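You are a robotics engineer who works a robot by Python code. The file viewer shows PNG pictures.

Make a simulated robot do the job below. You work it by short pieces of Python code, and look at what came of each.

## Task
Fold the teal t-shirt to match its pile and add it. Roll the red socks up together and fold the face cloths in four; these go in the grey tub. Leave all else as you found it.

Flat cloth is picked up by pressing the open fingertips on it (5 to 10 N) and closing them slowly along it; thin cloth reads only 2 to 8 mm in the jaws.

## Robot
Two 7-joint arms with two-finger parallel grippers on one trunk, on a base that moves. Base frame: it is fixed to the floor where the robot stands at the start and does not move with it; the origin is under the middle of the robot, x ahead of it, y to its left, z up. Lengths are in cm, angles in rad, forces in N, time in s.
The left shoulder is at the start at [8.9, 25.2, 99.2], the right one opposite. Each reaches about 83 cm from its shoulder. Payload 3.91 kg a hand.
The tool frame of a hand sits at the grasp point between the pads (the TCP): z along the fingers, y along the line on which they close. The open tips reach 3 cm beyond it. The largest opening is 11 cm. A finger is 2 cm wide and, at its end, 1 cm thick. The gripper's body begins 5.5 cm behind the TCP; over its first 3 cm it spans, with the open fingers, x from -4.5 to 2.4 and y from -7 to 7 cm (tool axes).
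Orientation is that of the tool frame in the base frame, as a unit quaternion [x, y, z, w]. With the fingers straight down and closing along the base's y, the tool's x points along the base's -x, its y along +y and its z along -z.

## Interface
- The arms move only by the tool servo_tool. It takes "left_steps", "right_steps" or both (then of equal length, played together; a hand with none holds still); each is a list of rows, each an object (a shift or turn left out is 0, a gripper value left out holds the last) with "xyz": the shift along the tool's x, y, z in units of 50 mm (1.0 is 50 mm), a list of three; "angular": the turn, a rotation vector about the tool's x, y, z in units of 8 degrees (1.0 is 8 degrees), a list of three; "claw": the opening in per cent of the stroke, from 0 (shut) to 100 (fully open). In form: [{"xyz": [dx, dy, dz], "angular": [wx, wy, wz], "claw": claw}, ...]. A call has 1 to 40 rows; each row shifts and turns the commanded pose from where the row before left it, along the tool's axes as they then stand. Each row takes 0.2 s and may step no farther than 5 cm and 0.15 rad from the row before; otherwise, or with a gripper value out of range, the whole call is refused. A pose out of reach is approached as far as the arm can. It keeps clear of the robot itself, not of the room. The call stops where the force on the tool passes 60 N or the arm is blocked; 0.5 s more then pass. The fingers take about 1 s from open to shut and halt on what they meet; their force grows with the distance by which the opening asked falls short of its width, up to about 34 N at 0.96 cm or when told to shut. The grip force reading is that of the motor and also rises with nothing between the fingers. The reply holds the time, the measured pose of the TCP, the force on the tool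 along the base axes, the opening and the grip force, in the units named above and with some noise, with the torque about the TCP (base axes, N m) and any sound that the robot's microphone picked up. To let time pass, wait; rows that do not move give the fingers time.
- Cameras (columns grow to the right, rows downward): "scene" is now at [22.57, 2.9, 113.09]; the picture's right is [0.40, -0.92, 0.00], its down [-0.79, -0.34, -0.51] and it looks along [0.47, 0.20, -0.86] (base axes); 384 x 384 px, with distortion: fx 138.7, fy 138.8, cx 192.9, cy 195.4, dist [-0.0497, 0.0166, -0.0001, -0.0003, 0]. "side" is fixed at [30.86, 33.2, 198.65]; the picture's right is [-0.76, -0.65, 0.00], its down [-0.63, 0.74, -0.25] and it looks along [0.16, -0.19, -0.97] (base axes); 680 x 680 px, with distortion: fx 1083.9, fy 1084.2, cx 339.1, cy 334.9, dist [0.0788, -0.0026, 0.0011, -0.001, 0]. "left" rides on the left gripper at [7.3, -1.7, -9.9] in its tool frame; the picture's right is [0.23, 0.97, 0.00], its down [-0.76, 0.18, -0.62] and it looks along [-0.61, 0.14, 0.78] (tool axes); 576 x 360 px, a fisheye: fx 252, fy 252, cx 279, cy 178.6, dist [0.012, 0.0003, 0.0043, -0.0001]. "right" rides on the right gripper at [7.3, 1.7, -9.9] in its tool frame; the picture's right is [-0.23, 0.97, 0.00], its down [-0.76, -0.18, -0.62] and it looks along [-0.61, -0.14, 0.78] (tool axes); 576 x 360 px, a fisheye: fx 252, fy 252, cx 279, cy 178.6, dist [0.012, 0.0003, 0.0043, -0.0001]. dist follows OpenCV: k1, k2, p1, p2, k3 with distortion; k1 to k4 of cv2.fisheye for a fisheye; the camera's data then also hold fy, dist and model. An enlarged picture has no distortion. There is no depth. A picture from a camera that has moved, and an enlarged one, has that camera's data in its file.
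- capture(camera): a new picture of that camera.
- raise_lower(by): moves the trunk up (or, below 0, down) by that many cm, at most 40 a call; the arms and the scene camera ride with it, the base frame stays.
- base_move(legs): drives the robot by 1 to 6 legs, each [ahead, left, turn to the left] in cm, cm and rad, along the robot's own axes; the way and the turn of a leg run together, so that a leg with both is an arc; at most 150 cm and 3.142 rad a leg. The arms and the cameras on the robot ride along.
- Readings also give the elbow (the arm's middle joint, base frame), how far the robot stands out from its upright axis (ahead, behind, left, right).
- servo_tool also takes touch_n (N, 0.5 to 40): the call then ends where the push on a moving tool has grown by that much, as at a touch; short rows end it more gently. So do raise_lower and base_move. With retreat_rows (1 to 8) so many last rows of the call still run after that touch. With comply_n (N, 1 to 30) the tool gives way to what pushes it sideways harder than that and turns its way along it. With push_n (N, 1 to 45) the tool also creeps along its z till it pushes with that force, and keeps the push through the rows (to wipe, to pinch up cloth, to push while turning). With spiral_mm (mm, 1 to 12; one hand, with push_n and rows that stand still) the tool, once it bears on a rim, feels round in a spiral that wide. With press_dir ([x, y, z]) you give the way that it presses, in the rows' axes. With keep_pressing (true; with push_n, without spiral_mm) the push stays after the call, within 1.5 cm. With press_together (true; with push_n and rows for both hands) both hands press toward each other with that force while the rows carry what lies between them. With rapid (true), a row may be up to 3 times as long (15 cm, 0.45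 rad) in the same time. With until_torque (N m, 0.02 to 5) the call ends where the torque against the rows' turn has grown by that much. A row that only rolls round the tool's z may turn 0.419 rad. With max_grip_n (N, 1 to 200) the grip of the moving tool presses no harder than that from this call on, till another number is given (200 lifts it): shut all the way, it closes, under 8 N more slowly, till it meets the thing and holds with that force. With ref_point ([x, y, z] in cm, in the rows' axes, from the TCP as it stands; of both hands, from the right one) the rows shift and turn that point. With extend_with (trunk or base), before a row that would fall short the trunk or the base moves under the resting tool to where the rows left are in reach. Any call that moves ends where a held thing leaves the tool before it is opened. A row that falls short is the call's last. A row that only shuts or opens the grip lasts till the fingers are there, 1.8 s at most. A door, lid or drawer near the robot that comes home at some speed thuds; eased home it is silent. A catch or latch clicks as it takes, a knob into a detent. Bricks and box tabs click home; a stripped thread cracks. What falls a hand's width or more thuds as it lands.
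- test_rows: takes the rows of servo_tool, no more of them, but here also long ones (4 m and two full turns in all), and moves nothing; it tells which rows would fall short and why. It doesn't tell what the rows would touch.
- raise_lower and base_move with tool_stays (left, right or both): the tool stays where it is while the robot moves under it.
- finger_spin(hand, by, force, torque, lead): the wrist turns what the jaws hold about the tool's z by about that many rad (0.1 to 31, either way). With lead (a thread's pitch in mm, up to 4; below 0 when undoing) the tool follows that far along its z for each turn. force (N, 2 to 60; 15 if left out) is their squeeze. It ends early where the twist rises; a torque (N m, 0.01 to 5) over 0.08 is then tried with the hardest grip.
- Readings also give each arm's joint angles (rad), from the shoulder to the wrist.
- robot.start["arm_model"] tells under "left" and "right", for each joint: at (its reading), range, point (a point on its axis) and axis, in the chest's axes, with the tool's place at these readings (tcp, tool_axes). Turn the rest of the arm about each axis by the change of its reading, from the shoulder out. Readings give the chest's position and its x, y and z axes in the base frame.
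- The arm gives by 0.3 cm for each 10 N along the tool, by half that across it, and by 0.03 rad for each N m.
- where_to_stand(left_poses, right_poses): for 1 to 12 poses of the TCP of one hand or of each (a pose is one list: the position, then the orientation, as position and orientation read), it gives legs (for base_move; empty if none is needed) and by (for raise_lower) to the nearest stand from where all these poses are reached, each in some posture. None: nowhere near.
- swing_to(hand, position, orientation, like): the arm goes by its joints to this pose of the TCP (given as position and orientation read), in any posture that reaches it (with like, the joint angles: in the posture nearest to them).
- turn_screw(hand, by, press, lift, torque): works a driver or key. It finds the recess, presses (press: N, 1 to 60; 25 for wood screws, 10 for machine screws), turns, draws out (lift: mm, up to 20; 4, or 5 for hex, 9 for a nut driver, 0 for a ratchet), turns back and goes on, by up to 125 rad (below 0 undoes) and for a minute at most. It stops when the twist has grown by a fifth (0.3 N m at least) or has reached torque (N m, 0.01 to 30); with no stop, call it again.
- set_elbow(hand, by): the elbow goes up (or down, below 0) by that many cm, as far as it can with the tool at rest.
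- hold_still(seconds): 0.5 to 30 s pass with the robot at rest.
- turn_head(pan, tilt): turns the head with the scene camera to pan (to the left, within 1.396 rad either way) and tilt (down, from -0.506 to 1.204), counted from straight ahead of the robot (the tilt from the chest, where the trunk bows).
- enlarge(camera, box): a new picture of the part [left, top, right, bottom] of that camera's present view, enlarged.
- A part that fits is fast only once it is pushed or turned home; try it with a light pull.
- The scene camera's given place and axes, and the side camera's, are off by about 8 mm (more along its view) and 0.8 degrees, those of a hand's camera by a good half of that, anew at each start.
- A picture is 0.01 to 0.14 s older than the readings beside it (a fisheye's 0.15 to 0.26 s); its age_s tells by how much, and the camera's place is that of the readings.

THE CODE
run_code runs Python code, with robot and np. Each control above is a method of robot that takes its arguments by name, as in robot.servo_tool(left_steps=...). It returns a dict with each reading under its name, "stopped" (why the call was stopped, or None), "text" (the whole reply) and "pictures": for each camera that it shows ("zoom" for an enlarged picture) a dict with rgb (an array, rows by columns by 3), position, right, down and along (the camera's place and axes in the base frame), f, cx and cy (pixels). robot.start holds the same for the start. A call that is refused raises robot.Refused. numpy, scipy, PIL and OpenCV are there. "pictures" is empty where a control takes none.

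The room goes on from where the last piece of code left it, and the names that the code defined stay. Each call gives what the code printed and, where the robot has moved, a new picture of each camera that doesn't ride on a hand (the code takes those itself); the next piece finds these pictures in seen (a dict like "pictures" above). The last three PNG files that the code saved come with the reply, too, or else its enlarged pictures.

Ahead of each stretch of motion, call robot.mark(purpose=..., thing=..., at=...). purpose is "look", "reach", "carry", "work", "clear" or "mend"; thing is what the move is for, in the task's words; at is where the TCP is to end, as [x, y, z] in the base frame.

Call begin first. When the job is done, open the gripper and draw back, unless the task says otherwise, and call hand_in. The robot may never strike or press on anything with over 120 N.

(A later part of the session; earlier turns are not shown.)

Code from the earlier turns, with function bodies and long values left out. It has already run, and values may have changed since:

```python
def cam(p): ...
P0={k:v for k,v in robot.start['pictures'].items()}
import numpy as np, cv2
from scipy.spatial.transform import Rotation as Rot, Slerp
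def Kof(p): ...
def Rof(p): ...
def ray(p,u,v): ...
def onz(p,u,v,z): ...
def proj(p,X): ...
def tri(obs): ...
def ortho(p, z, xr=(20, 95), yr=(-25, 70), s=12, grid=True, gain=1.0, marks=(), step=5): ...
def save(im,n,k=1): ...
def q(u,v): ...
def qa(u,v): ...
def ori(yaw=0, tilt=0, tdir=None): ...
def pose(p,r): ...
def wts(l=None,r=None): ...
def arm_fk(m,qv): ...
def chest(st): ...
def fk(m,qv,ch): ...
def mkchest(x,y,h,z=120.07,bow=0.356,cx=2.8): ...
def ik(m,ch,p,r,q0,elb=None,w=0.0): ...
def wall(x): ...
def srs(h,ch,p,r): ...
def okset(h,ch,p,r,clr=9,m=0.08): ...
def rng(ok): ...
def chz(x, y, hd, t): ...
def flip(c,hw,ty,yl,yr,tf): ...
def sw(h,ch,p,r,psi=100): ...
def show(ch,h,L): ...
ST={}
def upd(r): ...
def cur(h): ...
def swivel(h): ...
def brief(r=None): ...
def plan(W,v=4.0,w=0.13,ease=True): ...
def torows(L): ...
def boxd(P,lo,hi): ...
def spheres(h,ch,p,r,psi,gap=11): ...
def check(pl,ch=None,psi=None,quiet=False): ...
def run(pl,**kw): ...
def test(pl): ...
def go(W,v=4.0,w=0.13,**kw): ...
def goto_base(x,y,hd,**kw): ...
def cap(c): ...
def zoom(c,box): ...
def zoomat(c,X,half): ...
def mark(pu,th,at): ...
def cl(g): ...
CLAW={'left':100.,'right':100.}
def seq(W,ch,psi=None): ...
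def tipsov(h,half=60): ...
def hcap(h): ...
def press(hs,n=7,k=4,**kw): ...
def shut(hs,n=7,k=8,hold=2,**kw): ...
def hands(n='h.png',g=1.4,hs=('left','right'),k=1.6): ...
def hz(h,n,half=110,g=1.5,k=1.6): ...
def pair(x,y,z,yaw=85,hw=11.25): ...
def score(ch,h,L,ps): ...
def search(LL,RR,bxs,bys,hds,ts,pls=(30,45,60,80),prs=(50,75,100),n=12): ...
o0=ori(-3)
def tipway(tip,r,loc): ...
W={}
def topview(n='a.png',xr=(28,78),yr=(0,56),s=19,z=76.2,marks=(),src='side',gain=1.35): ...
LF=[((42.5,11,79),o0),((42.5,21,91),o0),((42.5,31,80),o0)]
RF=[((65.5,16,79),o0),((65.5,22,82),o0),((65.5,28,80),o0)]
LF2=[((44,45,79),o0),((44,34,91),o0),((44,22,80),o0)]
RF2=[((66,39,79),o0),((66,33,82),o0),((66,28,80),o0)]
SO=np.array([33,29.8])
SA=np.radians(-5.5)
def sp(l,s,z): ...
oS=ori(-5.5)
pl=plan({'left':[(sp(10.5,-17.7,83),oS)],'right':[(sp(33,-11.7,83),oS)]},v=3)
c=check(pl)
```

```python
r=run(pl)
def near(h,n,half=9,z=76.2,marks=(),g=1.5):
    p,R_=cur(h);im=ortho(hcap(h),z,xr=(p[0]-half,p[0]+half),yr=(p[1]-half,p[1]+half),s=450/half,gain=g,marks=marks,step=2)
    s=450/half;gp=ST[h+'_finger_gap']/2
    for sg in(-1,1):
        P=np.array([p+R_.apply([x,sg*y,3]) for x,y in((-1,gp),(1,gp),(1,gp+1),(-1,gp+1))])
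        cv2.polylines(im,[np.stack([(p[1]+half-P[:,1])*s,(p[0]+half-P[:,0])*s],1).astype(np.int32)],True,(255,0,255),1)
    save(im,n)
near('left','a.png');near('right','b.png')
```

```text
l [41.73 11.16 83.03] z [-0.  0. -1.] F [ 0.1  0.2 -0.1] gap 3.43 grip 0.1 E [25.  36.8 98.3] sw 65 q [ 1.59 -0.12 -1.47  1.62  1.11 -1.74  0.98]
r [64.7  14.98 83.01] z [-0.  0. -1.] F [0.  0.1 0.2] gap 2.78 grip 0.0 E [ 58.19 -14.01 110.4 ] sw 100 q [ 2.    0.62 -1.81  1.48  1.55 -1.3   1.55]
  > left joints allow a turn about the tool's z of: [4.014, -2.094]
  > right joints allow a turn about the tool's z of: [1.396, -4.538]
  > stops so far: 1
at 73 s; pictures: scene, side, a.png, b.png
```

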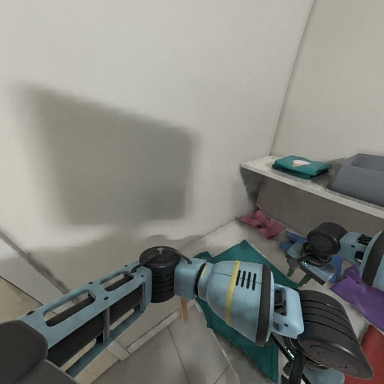

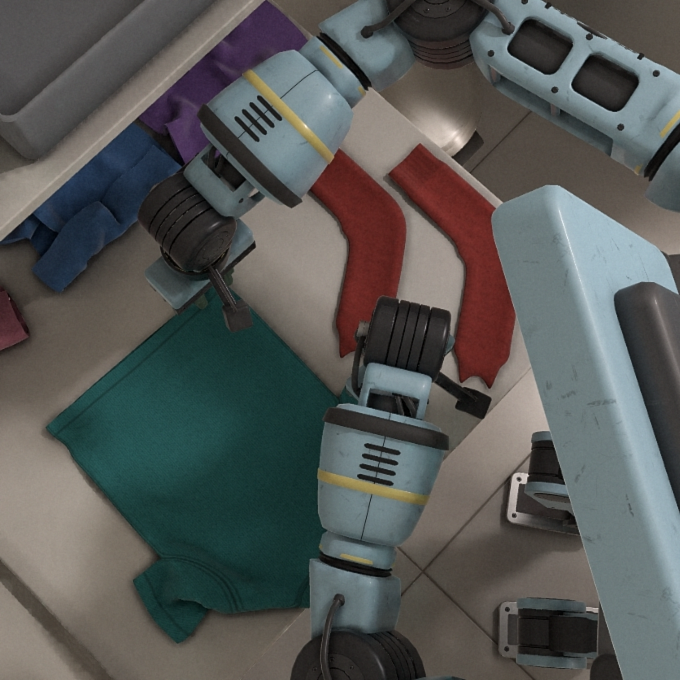

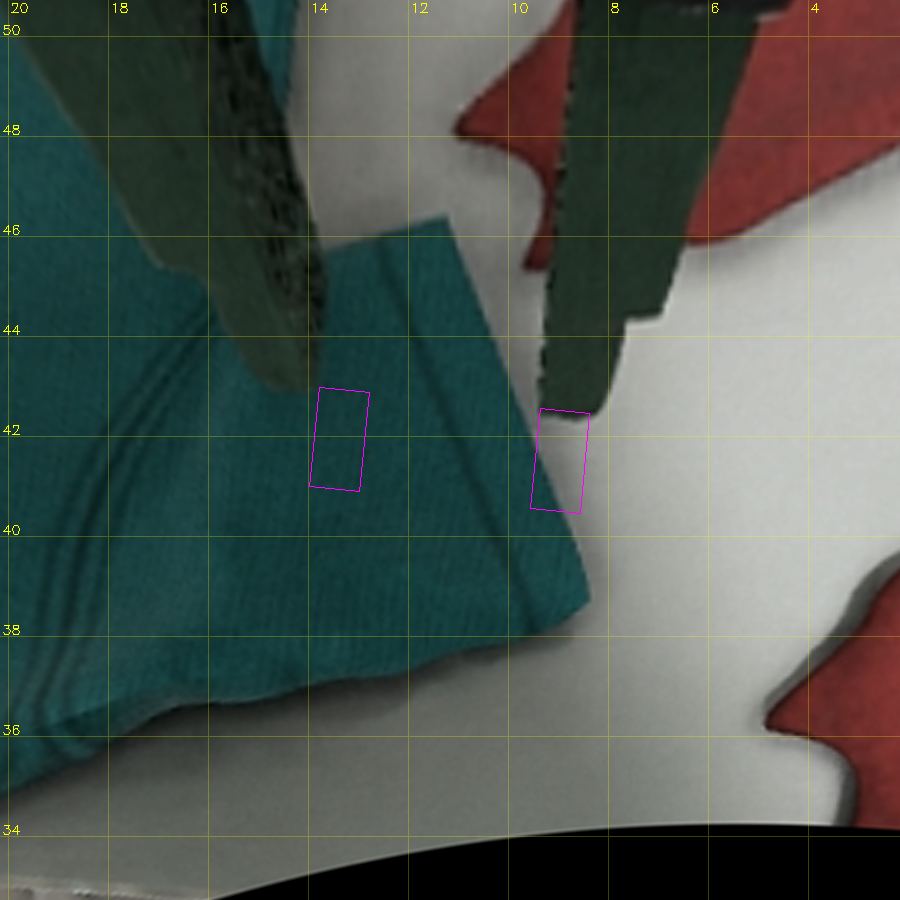

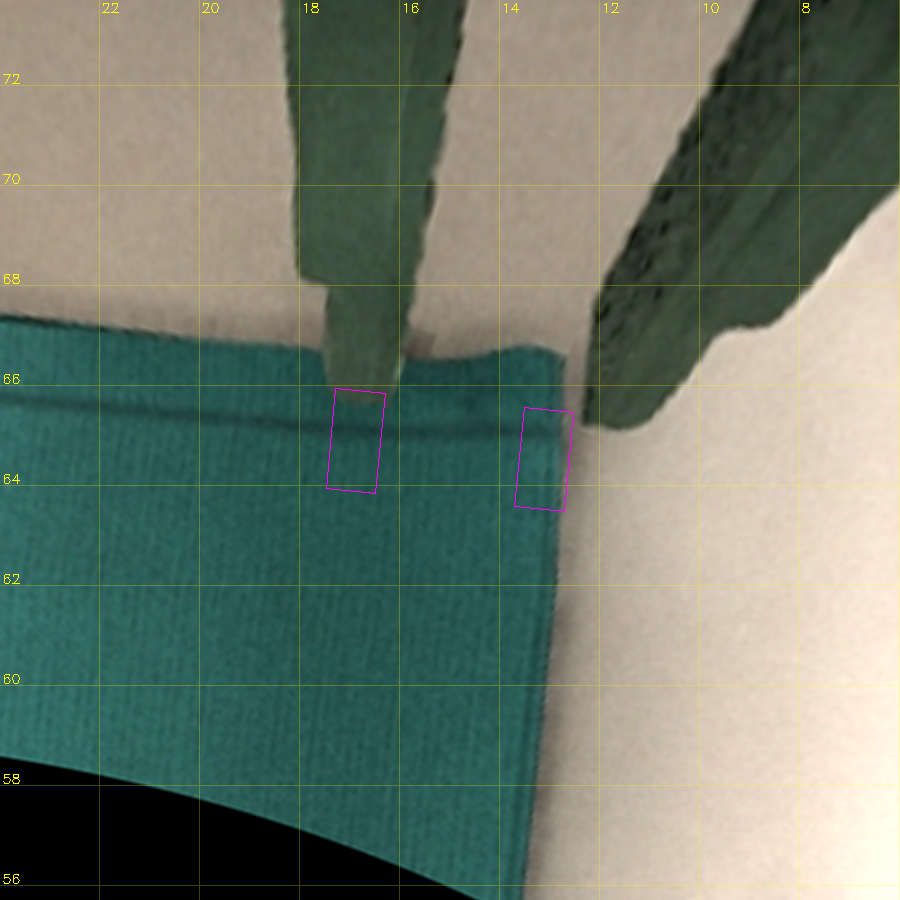

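```python
lib7='''
def pinch(D,n=7,pre=4):
    """D: {hand: +1/-1/0}: the finger on that side of the tool's y stays put while the jaws close"""
    G={h:ST[h+'_finger_gap'] for h in D};k=int(np.ceil((max(G.values())-1.5)/0.8));S={}
    for h,sg in D.items():
        gs=np.linspace(G[h],1.5,k+1);rows=[{}]*pre
        for a,b in zip(gs[:-1],gs[1:]): rows=rows+[{'xyz':[0,float(sg*(a-b)/2/5),0],'claw':float(cl(b))}]
        rows=rows+[{'xyz':[0,float(sg*0.45/5),0],'claw':0.},{},{},{}];S[h+'_steps']=rows;CLAW[h]=0.
    r=upd(robot.servo_tool(**S,push_n=n));brief(r);return r
def opn(D):
    r=upd(robot.servo_tool(**{h+'_steps':[{'claw':float(cl(g))}] for h,g in D.items()}))
    for h,g in D.items(): CLAW[h]=cl(g)
    return r
def safe(pl,m=1.5,aa=1.5,**kw):
    c=check(pl,**kw);ok=c['aa'][0]>aa
    for h in pl:
        ok=ok and not c[h][1] and all(v[0]>m for k,v in c[h][0].items())
    t=robot.test_rows(**{h+'_steps':torows(L)[:40] for h,L in pl.items()})['text']
    if 'every row is in reach' not in t: print(t);ok=False
    if not ok: print('NOT SAFE')
    return ok
'''
open('lib7.py','w').write(lib7); exec(lib7)
mark('reach','teal t-shirt',[40.8,11.4,79.2])
r=go({'left':[((40.8,11.4,79.5),)],'right':[((64.4,14.6,79.5),)]},v=2)
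mark('work','teal t-shirt',[40.9,12.9,79.1])
r=pinch({'left':1,'right':1})
hz('left','a.png');hz('right','b.png')
```

```text
l [40.81 11.38 79.42] z [-0.  0. -1.] F [-0.1  0.1  0.3] gap 3.21 grip 0.1 E [24.1  37.2  96.81] sw 65 q [ 1.55 -0.09 -1.53  1.62  1.07 -1.67  0.99]
r [64.43 14.58 79.5 ] z [-0.  0. -1.] F [0. 0. 0.] gap 2.78 grip 0.0 E [ 58.   -13.89 108.5 ] sw 100 q [ 1.94  0.62 -1.82  1.45  1.51 -1.24  1.55]
  > left joints allow a turn about the tool's z of: [4.014, -2.269]
  > right joints allow a turn about the tool's z of: [1.396, -4.538]
  > stops so far: 1
l [40.86 12.57 78.99] z [-0.   -0.01 -1.  ] F [ 0.  -1.9  6.5] gap 0.57 grip 3.4 E [23.51 38.2  96.61] sw 65 q [ 1.54 -0.06 -1.53  1.63  1.07 -1.66  0.96]
r [64.53 15.64 79.06] z [ 0.01  0.   -1.  ] F [ 0.1 -2.   7.1] gap 0.3 grip 34.2 E [ 57.89 -12.81 108.11] sw 100 q [ 1.92  0.58 -1.81  1.42  1.5  -1.24  1.55]
  > left joints allow a turn about the tool's z of: [4.014, -2.269]
  > right joints allow a turn about the tool's z of: [1.396, -4.538]
  > stops so far: 1
at 77 s; pictures: scene, side, a.png, b.png
```

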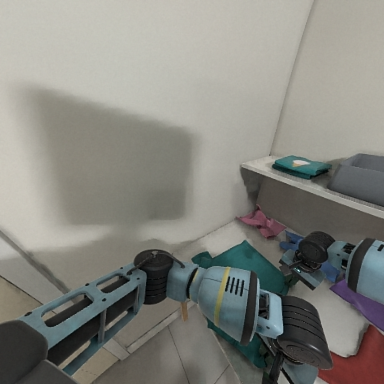

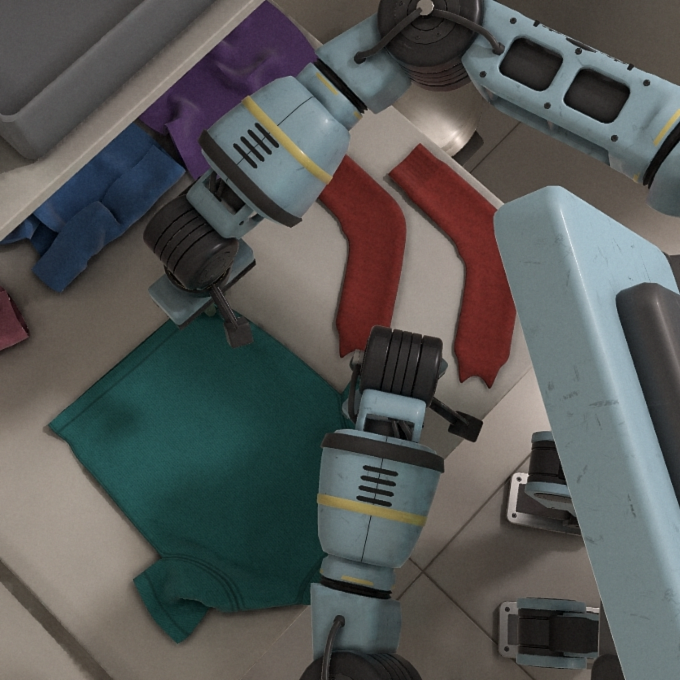

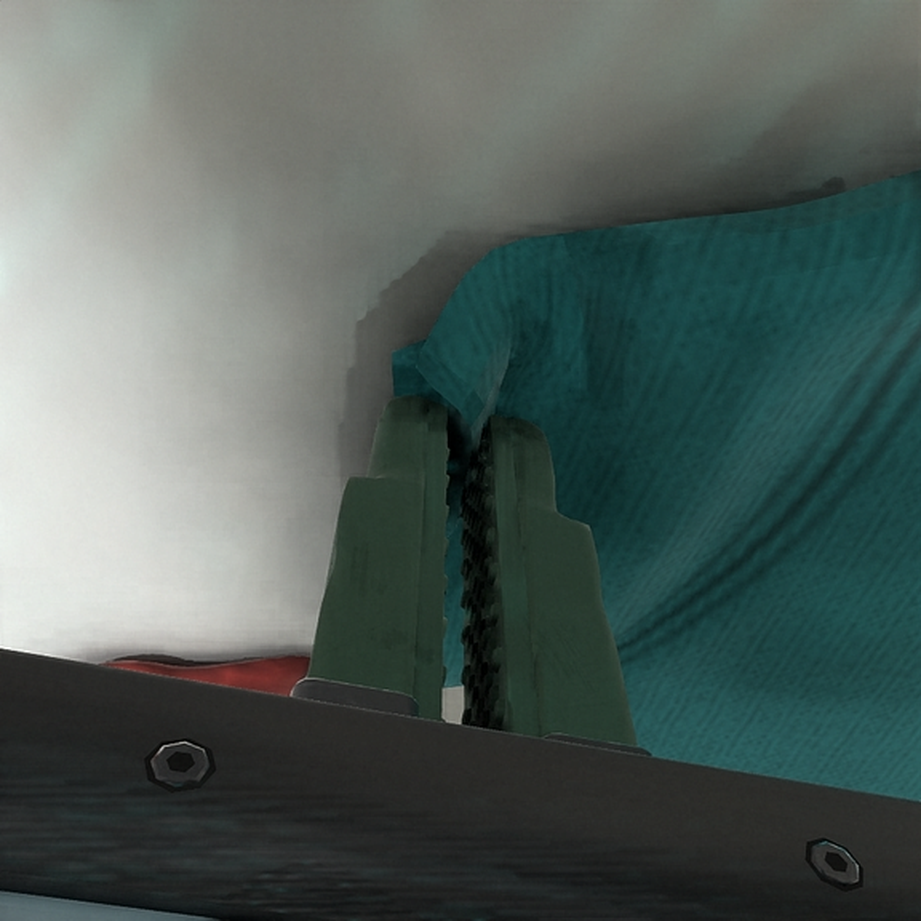

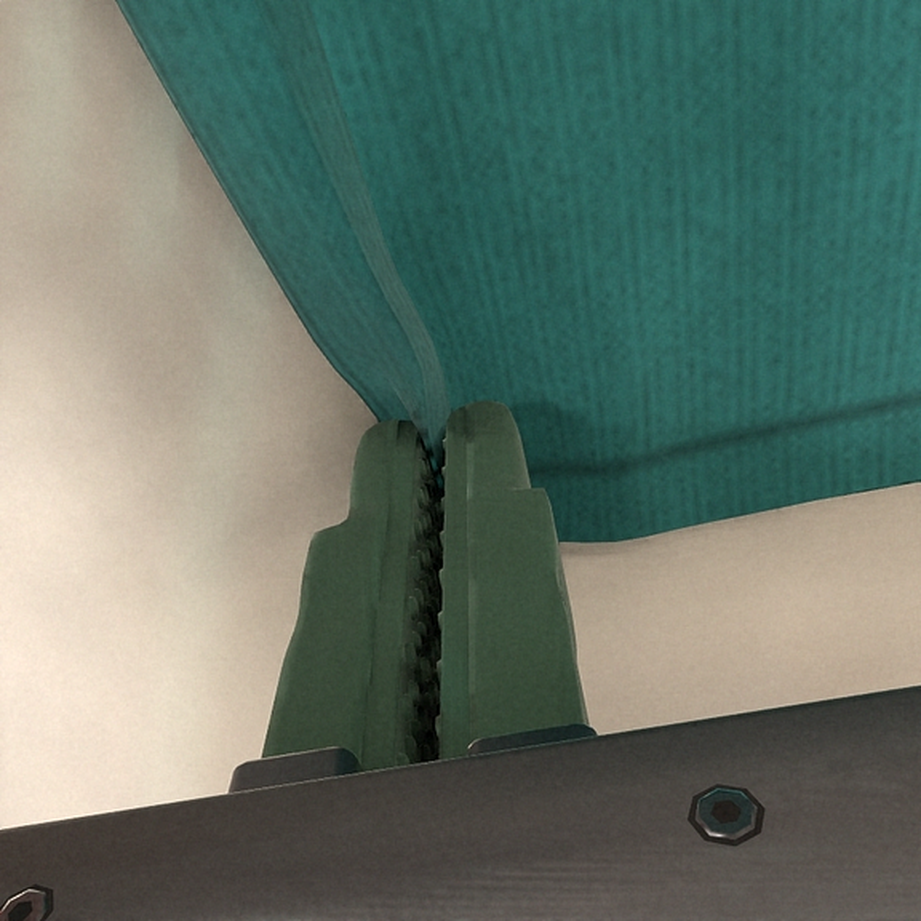

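```python
def ls(p):
    d=np.array(p[:2])-SO;return d[0]*np.cos(SA)+d[1]*np.sin(SA),-d[0]*np.sin(SA)+d[1]*np.cos(SA)
lL,sL=ls(cur('left')[0]);lR,sR=ls(cur('right')[0]);print(lL,sL,lR,sR)
def arcs(s0,s1,hgt,z1,n=5):
    return [((s0+s1)/2+(s0-s1)/2*np.cos(a),79.1+hgt*np.sin(a)+(z1-79.1)*a/np.pi) for a in np.linspace(0,np.pi,n+1)[1:]]
pl=plan({'left':[(sp(lL,s,z),) for s,z in arcs(sL,0.6,7,80.2)],'right':[(sp(lR,s,z),) for s,z in arcs(sR,-5.4,2.3,80.2)]},v=2)
if safe(pl,m=0.9):
    mark('work','teal t-shirt',pl['left'][-1][0]);r=run(pl)
    hz('left','a.png',150);hz('right','b.png',150)
    save(zoomat('scene',[50,26,78],50)['rgb'],'c.png',2.4)
```

```text
9.475236435089485 -16.397328883057533 32.74201799020352 -11.07279359191659
left rows 14 margin (np.float64(0.2), 8, array([ 1.62,  0.15, -1.32,  1.75,  1.17, -1.8 ,  0.81])) out of reach [] {'lwall': (3.1, 'elbow', 12)}
right rows 14 margin (np.float64(0.72), 10, array([ 1.96,  0.46, -1.8 ,  1.27,  1.57, -1.29,  1.52])) out of reach [] {'shelf': (4.4, 'fore', 7)}
arm-arm (np.float64(8.2), 'body', 'cam', 12)
l [42.5  29.6  79.97] z [ 0. -0. -1.] F [0.3 0.6 1.1] gap 0.32 grip 33.9 E [17.69 48.   98.49] sw 70 q [ 1.59  0.29 -1.41  1.65  1.13 -1.62  0.63]
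r [65.07 21.34 79.87] z [ 0.  0. -1.] F [-0.4  0.2  1.6] gap 0.3 grip 33.8 E [ 56.79  -7.22 107.47] sw 100 q [ 1.91  0.41 -1.76  1.2   1.53 -1.28  1.49]
  > left joints allow a turn about the tool's z of: [3.665, -2.618]
  > right joints allow a turn about the tool's z of: [1.396, -4.363]
  > stops so far: 1
at 80 s; pictures: scene, side, a.png, b.png, c.png
```

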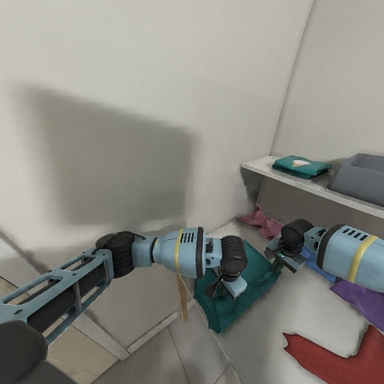

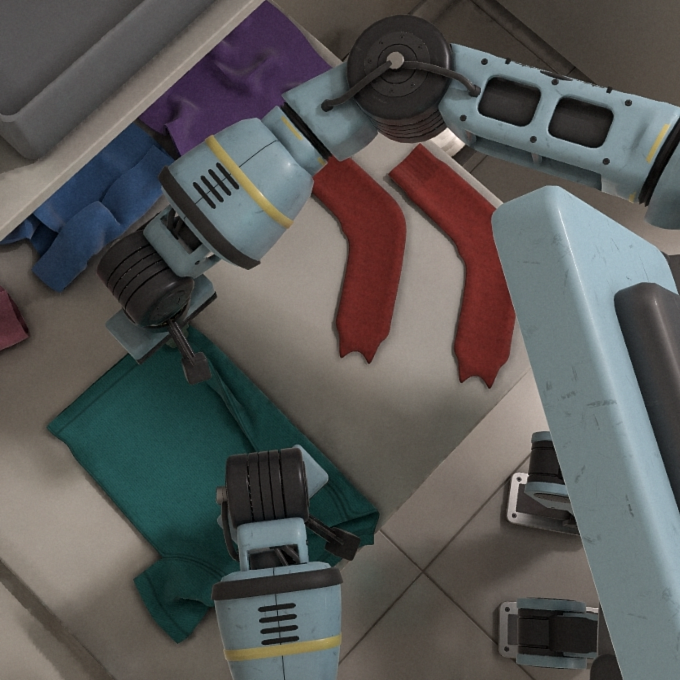

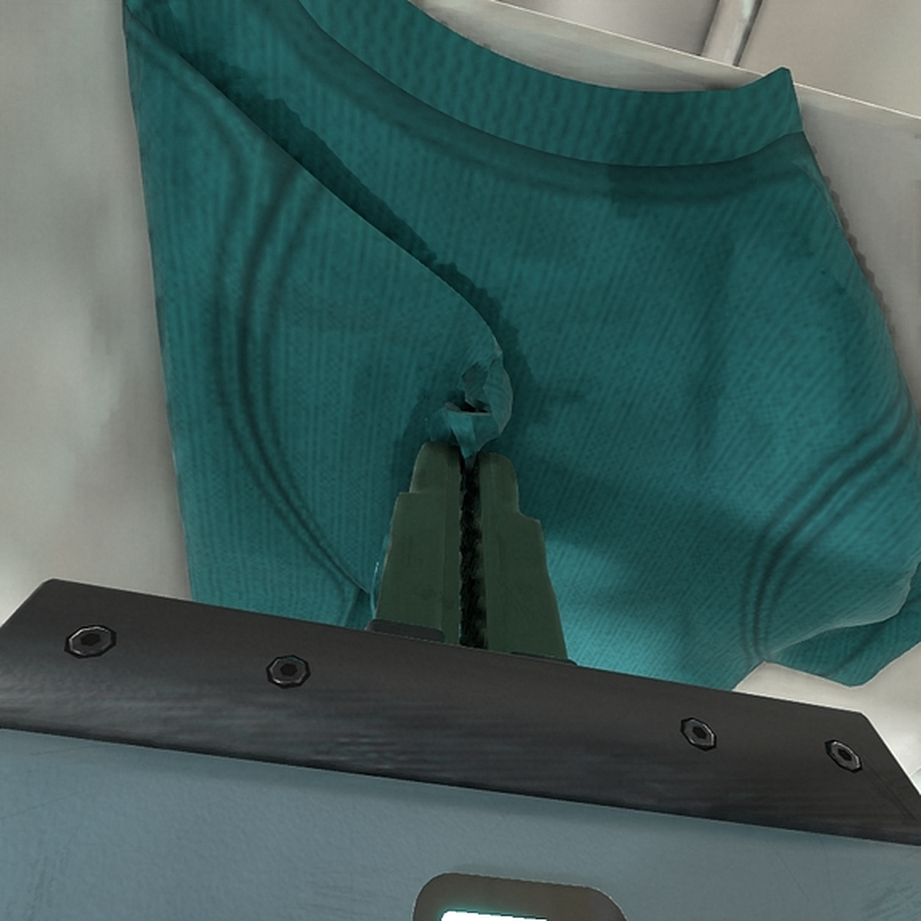

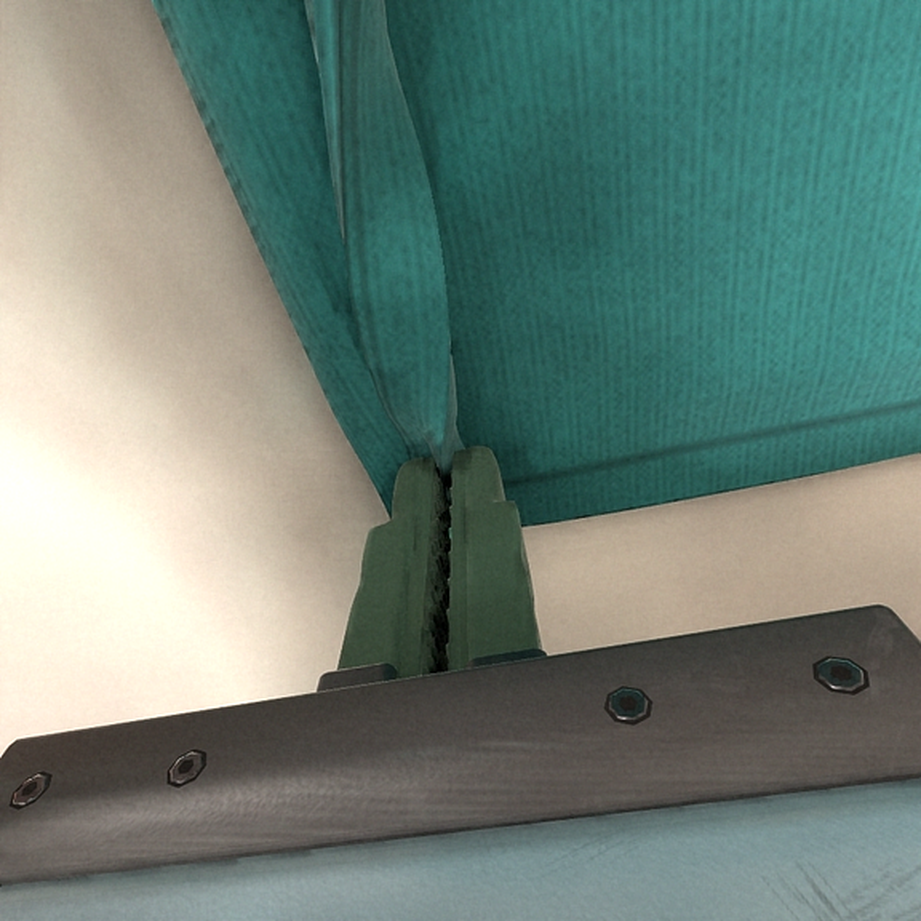

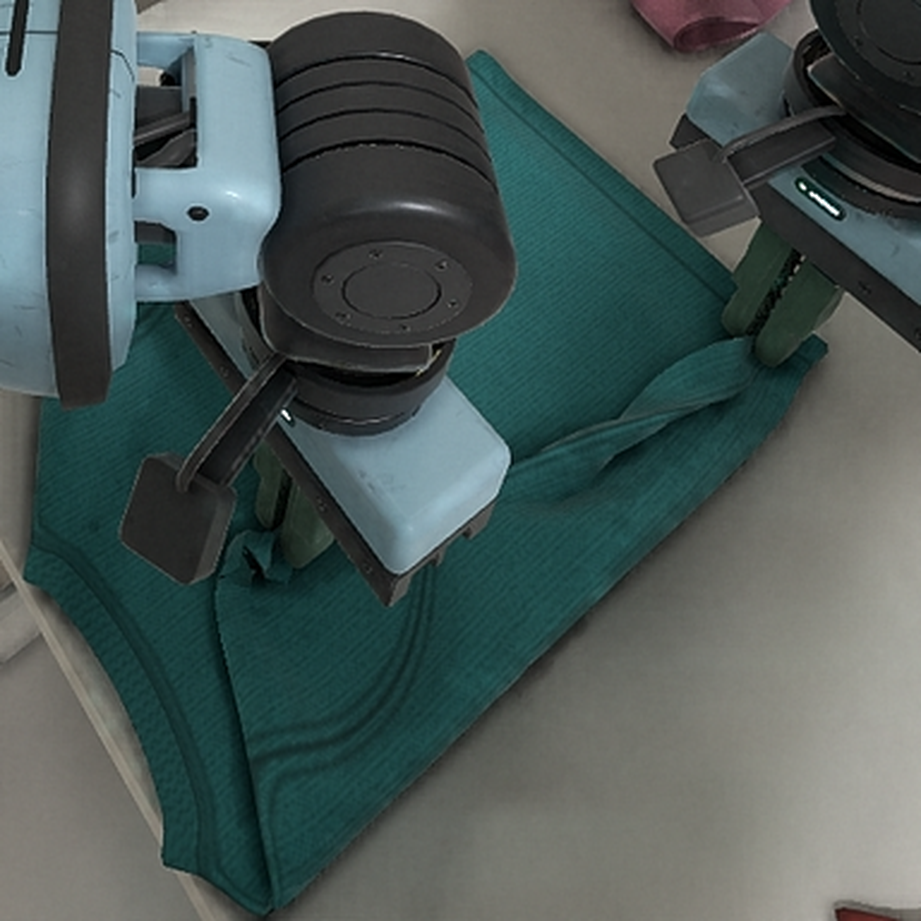

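```python
def shirtview(n,src='side',z=76.4,lines=(-7.1,0,7.1),off=(0,0),xr=(28,74),yr=(8,54),gain=1.5):
    s=22
    if src=='side': p=cap('side')
    elif src=='scene': p=topview('tmp.png',xr=xr,yr=yr,src='scene')
    else: p=hcap(src)
    im=ortho(p,z,xr=xr,yr=yr,s=s,gain=gain)
    for t in lines:
        a=sp(-2,t,0)[:2]+off;b=sp(38,t,0)[:2]+off
        cv2.line(im,(int((yr[1]-a[1])*s),int((xr[1]-a[0])*s)),(int((yr[1]-b[1])*s),int((xr[1]-b[0])*s)),(255,0,255),1)
    save(im,n)
shirtview('a.png',off=(0,0.4));shirtview('b.png','scene',off=(0,-0.4))
```

```text
at 80 s; pictures: a.png, tmp.png, b.png
```

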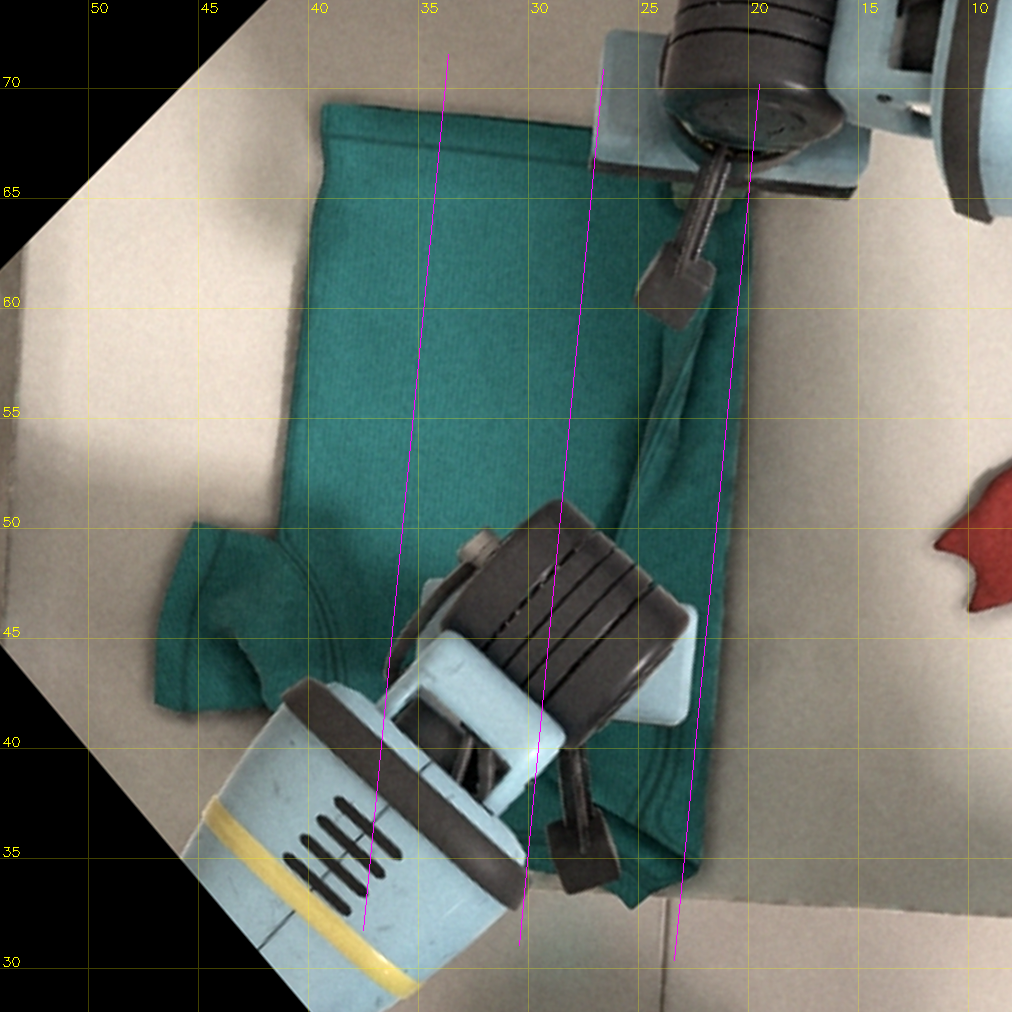

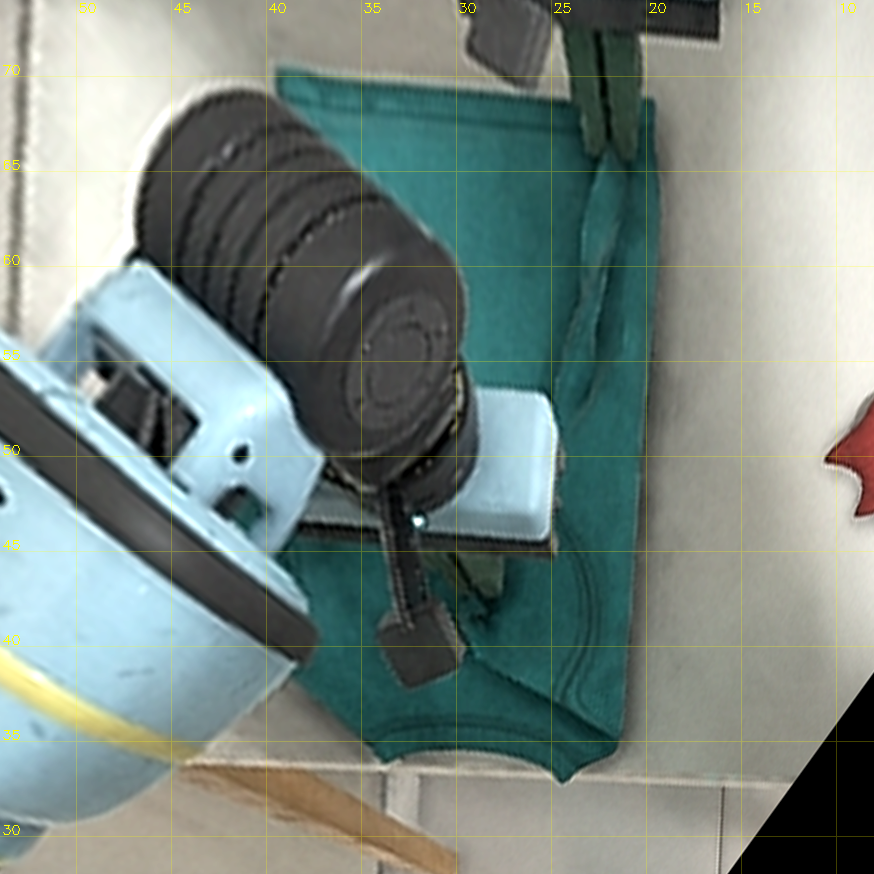

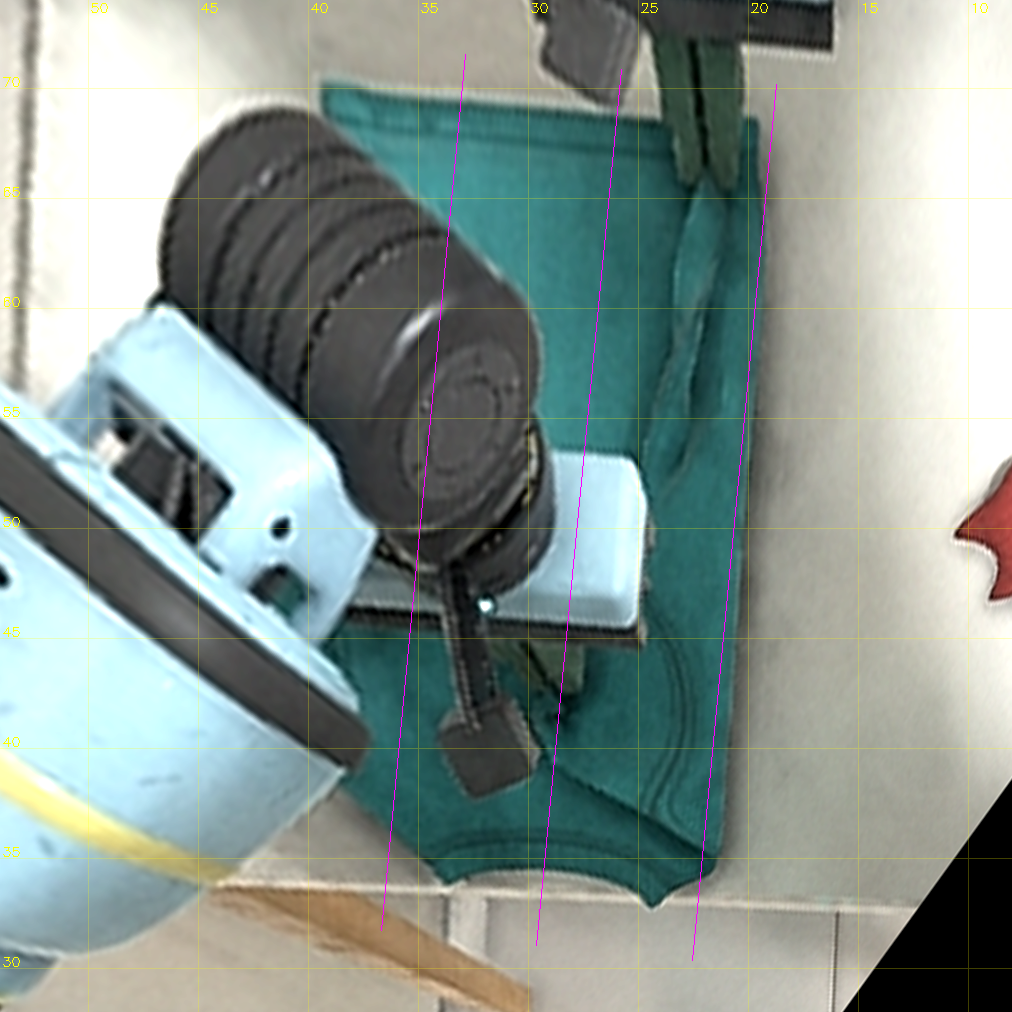

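```python
pL,pR=cur('left')[0],cur('right')[0];bS=np.array([-np.sin(SA),np.cos(SA),0]);aS=np.array([np.cos(SA),np.sin(SA),0]);UP=np.array([0,0,1.])
mark('work','teal t-shirt',pL+bS+.5*UP)
r=go({'left':[(pL+bS*1.0+.6*UP,)],'right':[(pR+bS*.3+.7*UP,)]},v=0.7)
r=opn({'left':4.4,'right':4.4});brief(r)
hz('left','a.png',130);hz('right','b.png',130)
save(zoomat('scene',[52,26,78],45)['rgb'],'c.png',2.4)
```

```text
l [42.67 30.62 80.59] z [-0. -0. -1.] F [-0.1  0.1 -0.1] gap 0.32 grip 33.7 E [17.5  48.51 98.89] sw 70 q [ 1.6   0.3  -1.4   1.65  1.15 -1.63  0.61]
r [65.12 21.59 80.53] z [ 0.  0. -1.] F [0.  0.  0.2] gap 0.3 grip 33.5 E [ 56.81  -7.08 107.78] sw 100 q [ 1.92  0.41 -1.76  1.19  1.54 -1.3   1.49]
  > left joints allow a turn about the tool's z of: [3.665, -2.618]
  > right joints allow a turn about the tool's z of: [1.396, -4.363]
  > stops so far: 1
l [42.68 30.62 80.58] z [-0. -0. -1.] F [-0.2  0.2 -0.1] gap 4.32 grip 0.0 E [17.5  48.51 98.89] sw 70 q [ 1.6   0.3  -1.4   1.65  1.15 -1.63  0.61]
r [65.12 21.65 80.55] z [ 0.  0. -1.] F [-0.1 -0.1 -0.1] gap 4.37 grip 0.2 E [ 56.81  -6.89 107.79] sw 100 q [ 1.92  0.41 -1.75  1.19  1.54 -1.3   1.49]
  > left joints allow a turn about the tool's z of: [3.665, -2.618]
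  > right joints allow a turn about the tool's z of: [1.396, -4.363]
  > stops so far: 1
at 82 s; pictures: scene, side, a.png, b.png, c.png
```

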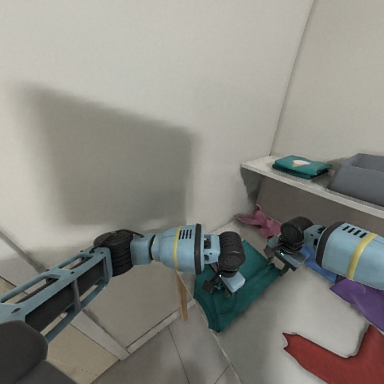

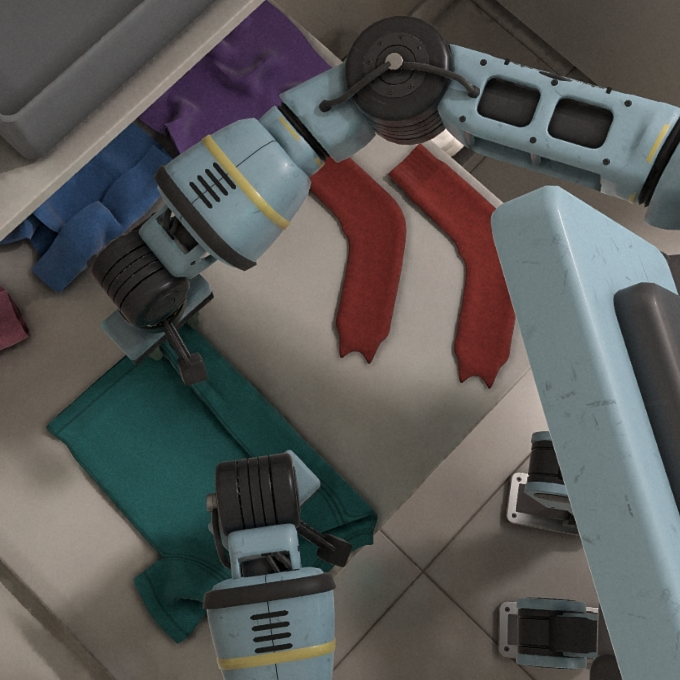

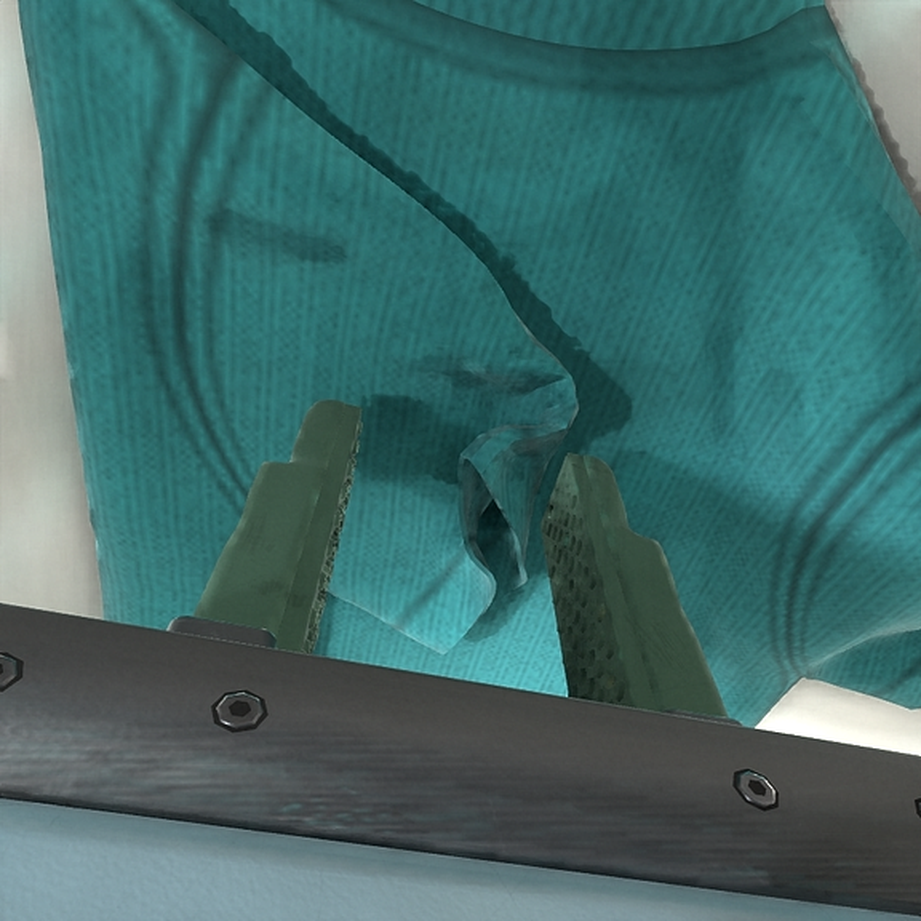

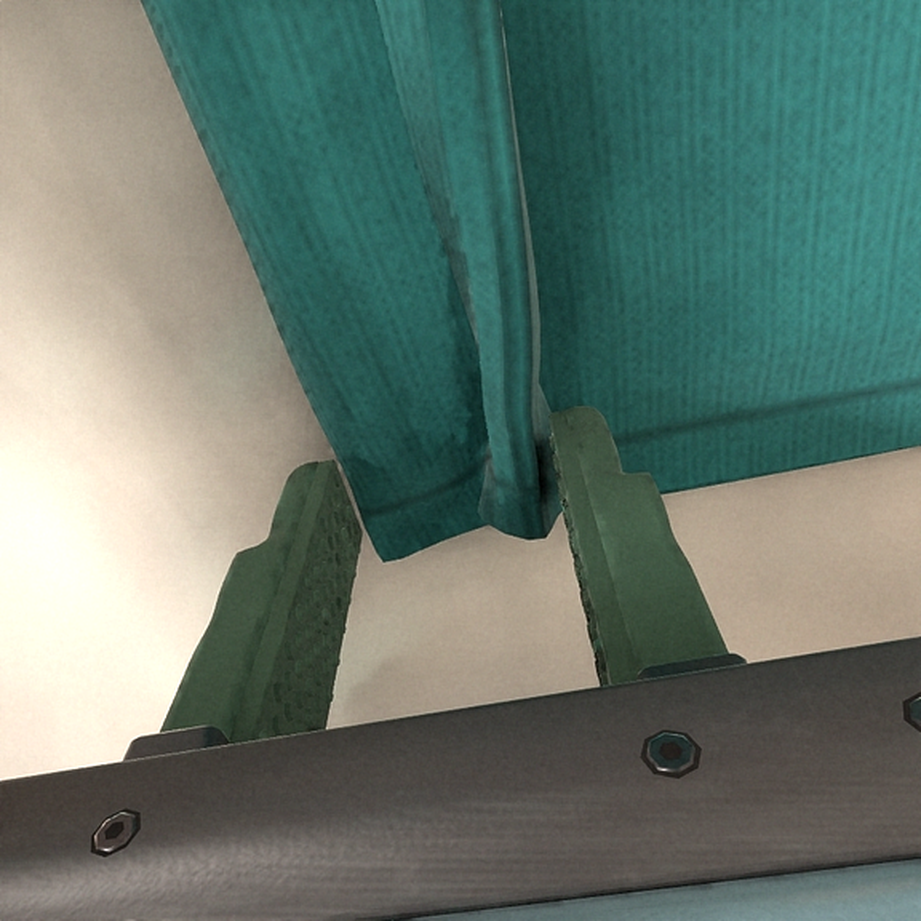

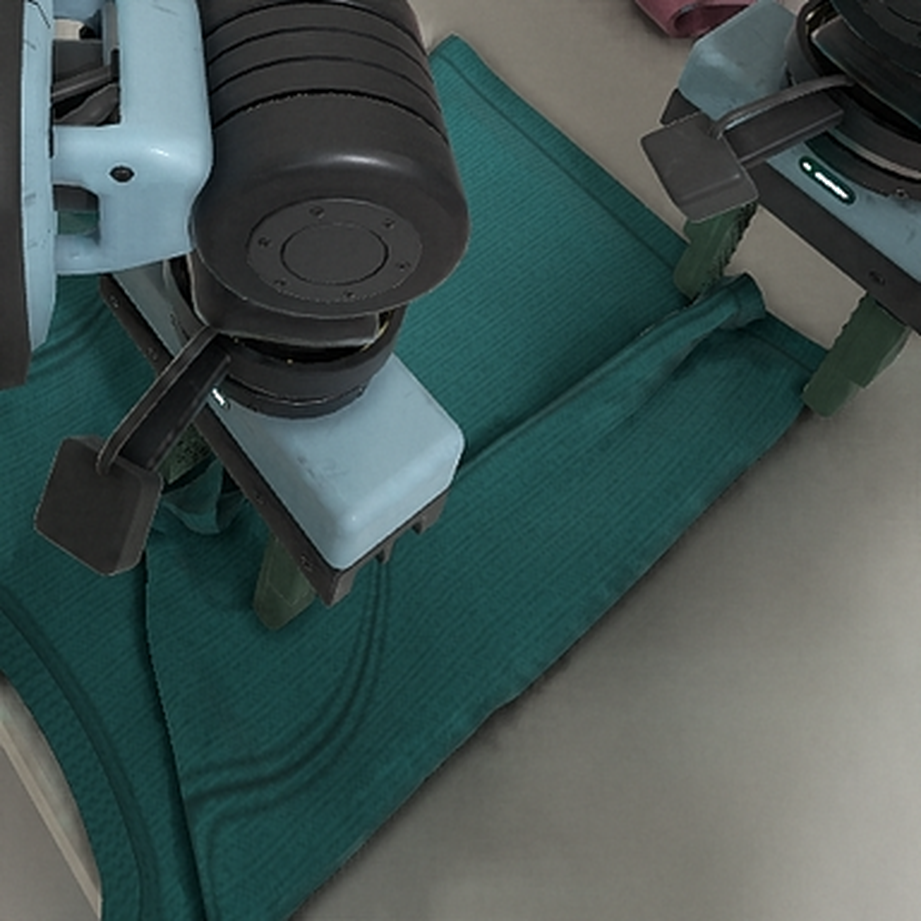

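```python
def sweep(h,dirv,steps,tdir):
    p,R_=cur(h);y=R_.apply([0,1,0]);sg=-1 if y@dirv>0 else 1;loc=[0,sg*ST[h+'_finger_gap']/2,3];t0=p+R_.apply(loc);out=[]
    a=np.radians(tdir);ax=np.array([np.sin(a),-np.cos(a),0])
    for d,dz,th in steps:
        rr=Rot.from_rotvec(ax*np.radians(th))*R_;out.append((tipway(t0+dirv*d+UP*dz,rr,loc),rr))
    return out
pl=plan({'left':sweep('left',bS,[(2.5,0,7),(5.5,0.1,15),(6.5,4,18)],84.5),'right':sweep('right',bS,[(2.5,0,3),(5.5,0.1,7),(7,4,9)],84.5)},v=[1.2,1.5,2.5])
if safe(pl,m=0.9):
    mark('clear','teal t-shirt',pl['left'][-1][0]);r=run(pl)
    hands('a.png')
    save(zoomat('scene',[52,28,78],50)['rgb'],'c.png',2.4)
```

```text
left rows 7 margin (np.float64(0.12), 7, array([ 1.64,  0.3 , -1.35,  1.69,  0.93, -1.88,  0.58])) out of reach [] {'lwall': (1.6, 'elbow', 7)}
right rows 7 margin (np.float64(0.69), 6, array([ 1.97,  0.29, -1.79,  1.04,  1.65, -1.18,  1.43])) out of reach [] {'shelf': (2.8, 'wrist', 7)}
arm-arm (np.float64(8.3), 'body', 'cam', 0)
l [43.17 36.   85.1 ] z [ 0.03  0.31 -0.95] F [ 0.   0.2 -0.2] gap 4.32 grip 0.1 E [ 18.6  49.6 103.2] sw 80 q [ 1.75  0.31 -1.48  1.7   1.03 -1.79  0.65]
r [65.75 28.15 84.86] z [ 0.02  0.15 -0.99] F [ 0.1 -0.1  0. ] gap 4.37 grip 0.1 E [ 55.8   -3.59 108.89] sw 95 q [ 1.95  0.3  -1.68  1.06  1.57 -1.24  1.45]
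  > left joints allow a turn about the tool's z of: [3.665, -2.443]
  > right joints allow a turn about the tool's z of: [1.571, -4.363]
  > stops so far: 1
at 84 s; pictures: scene, side, a.png, c.png
```

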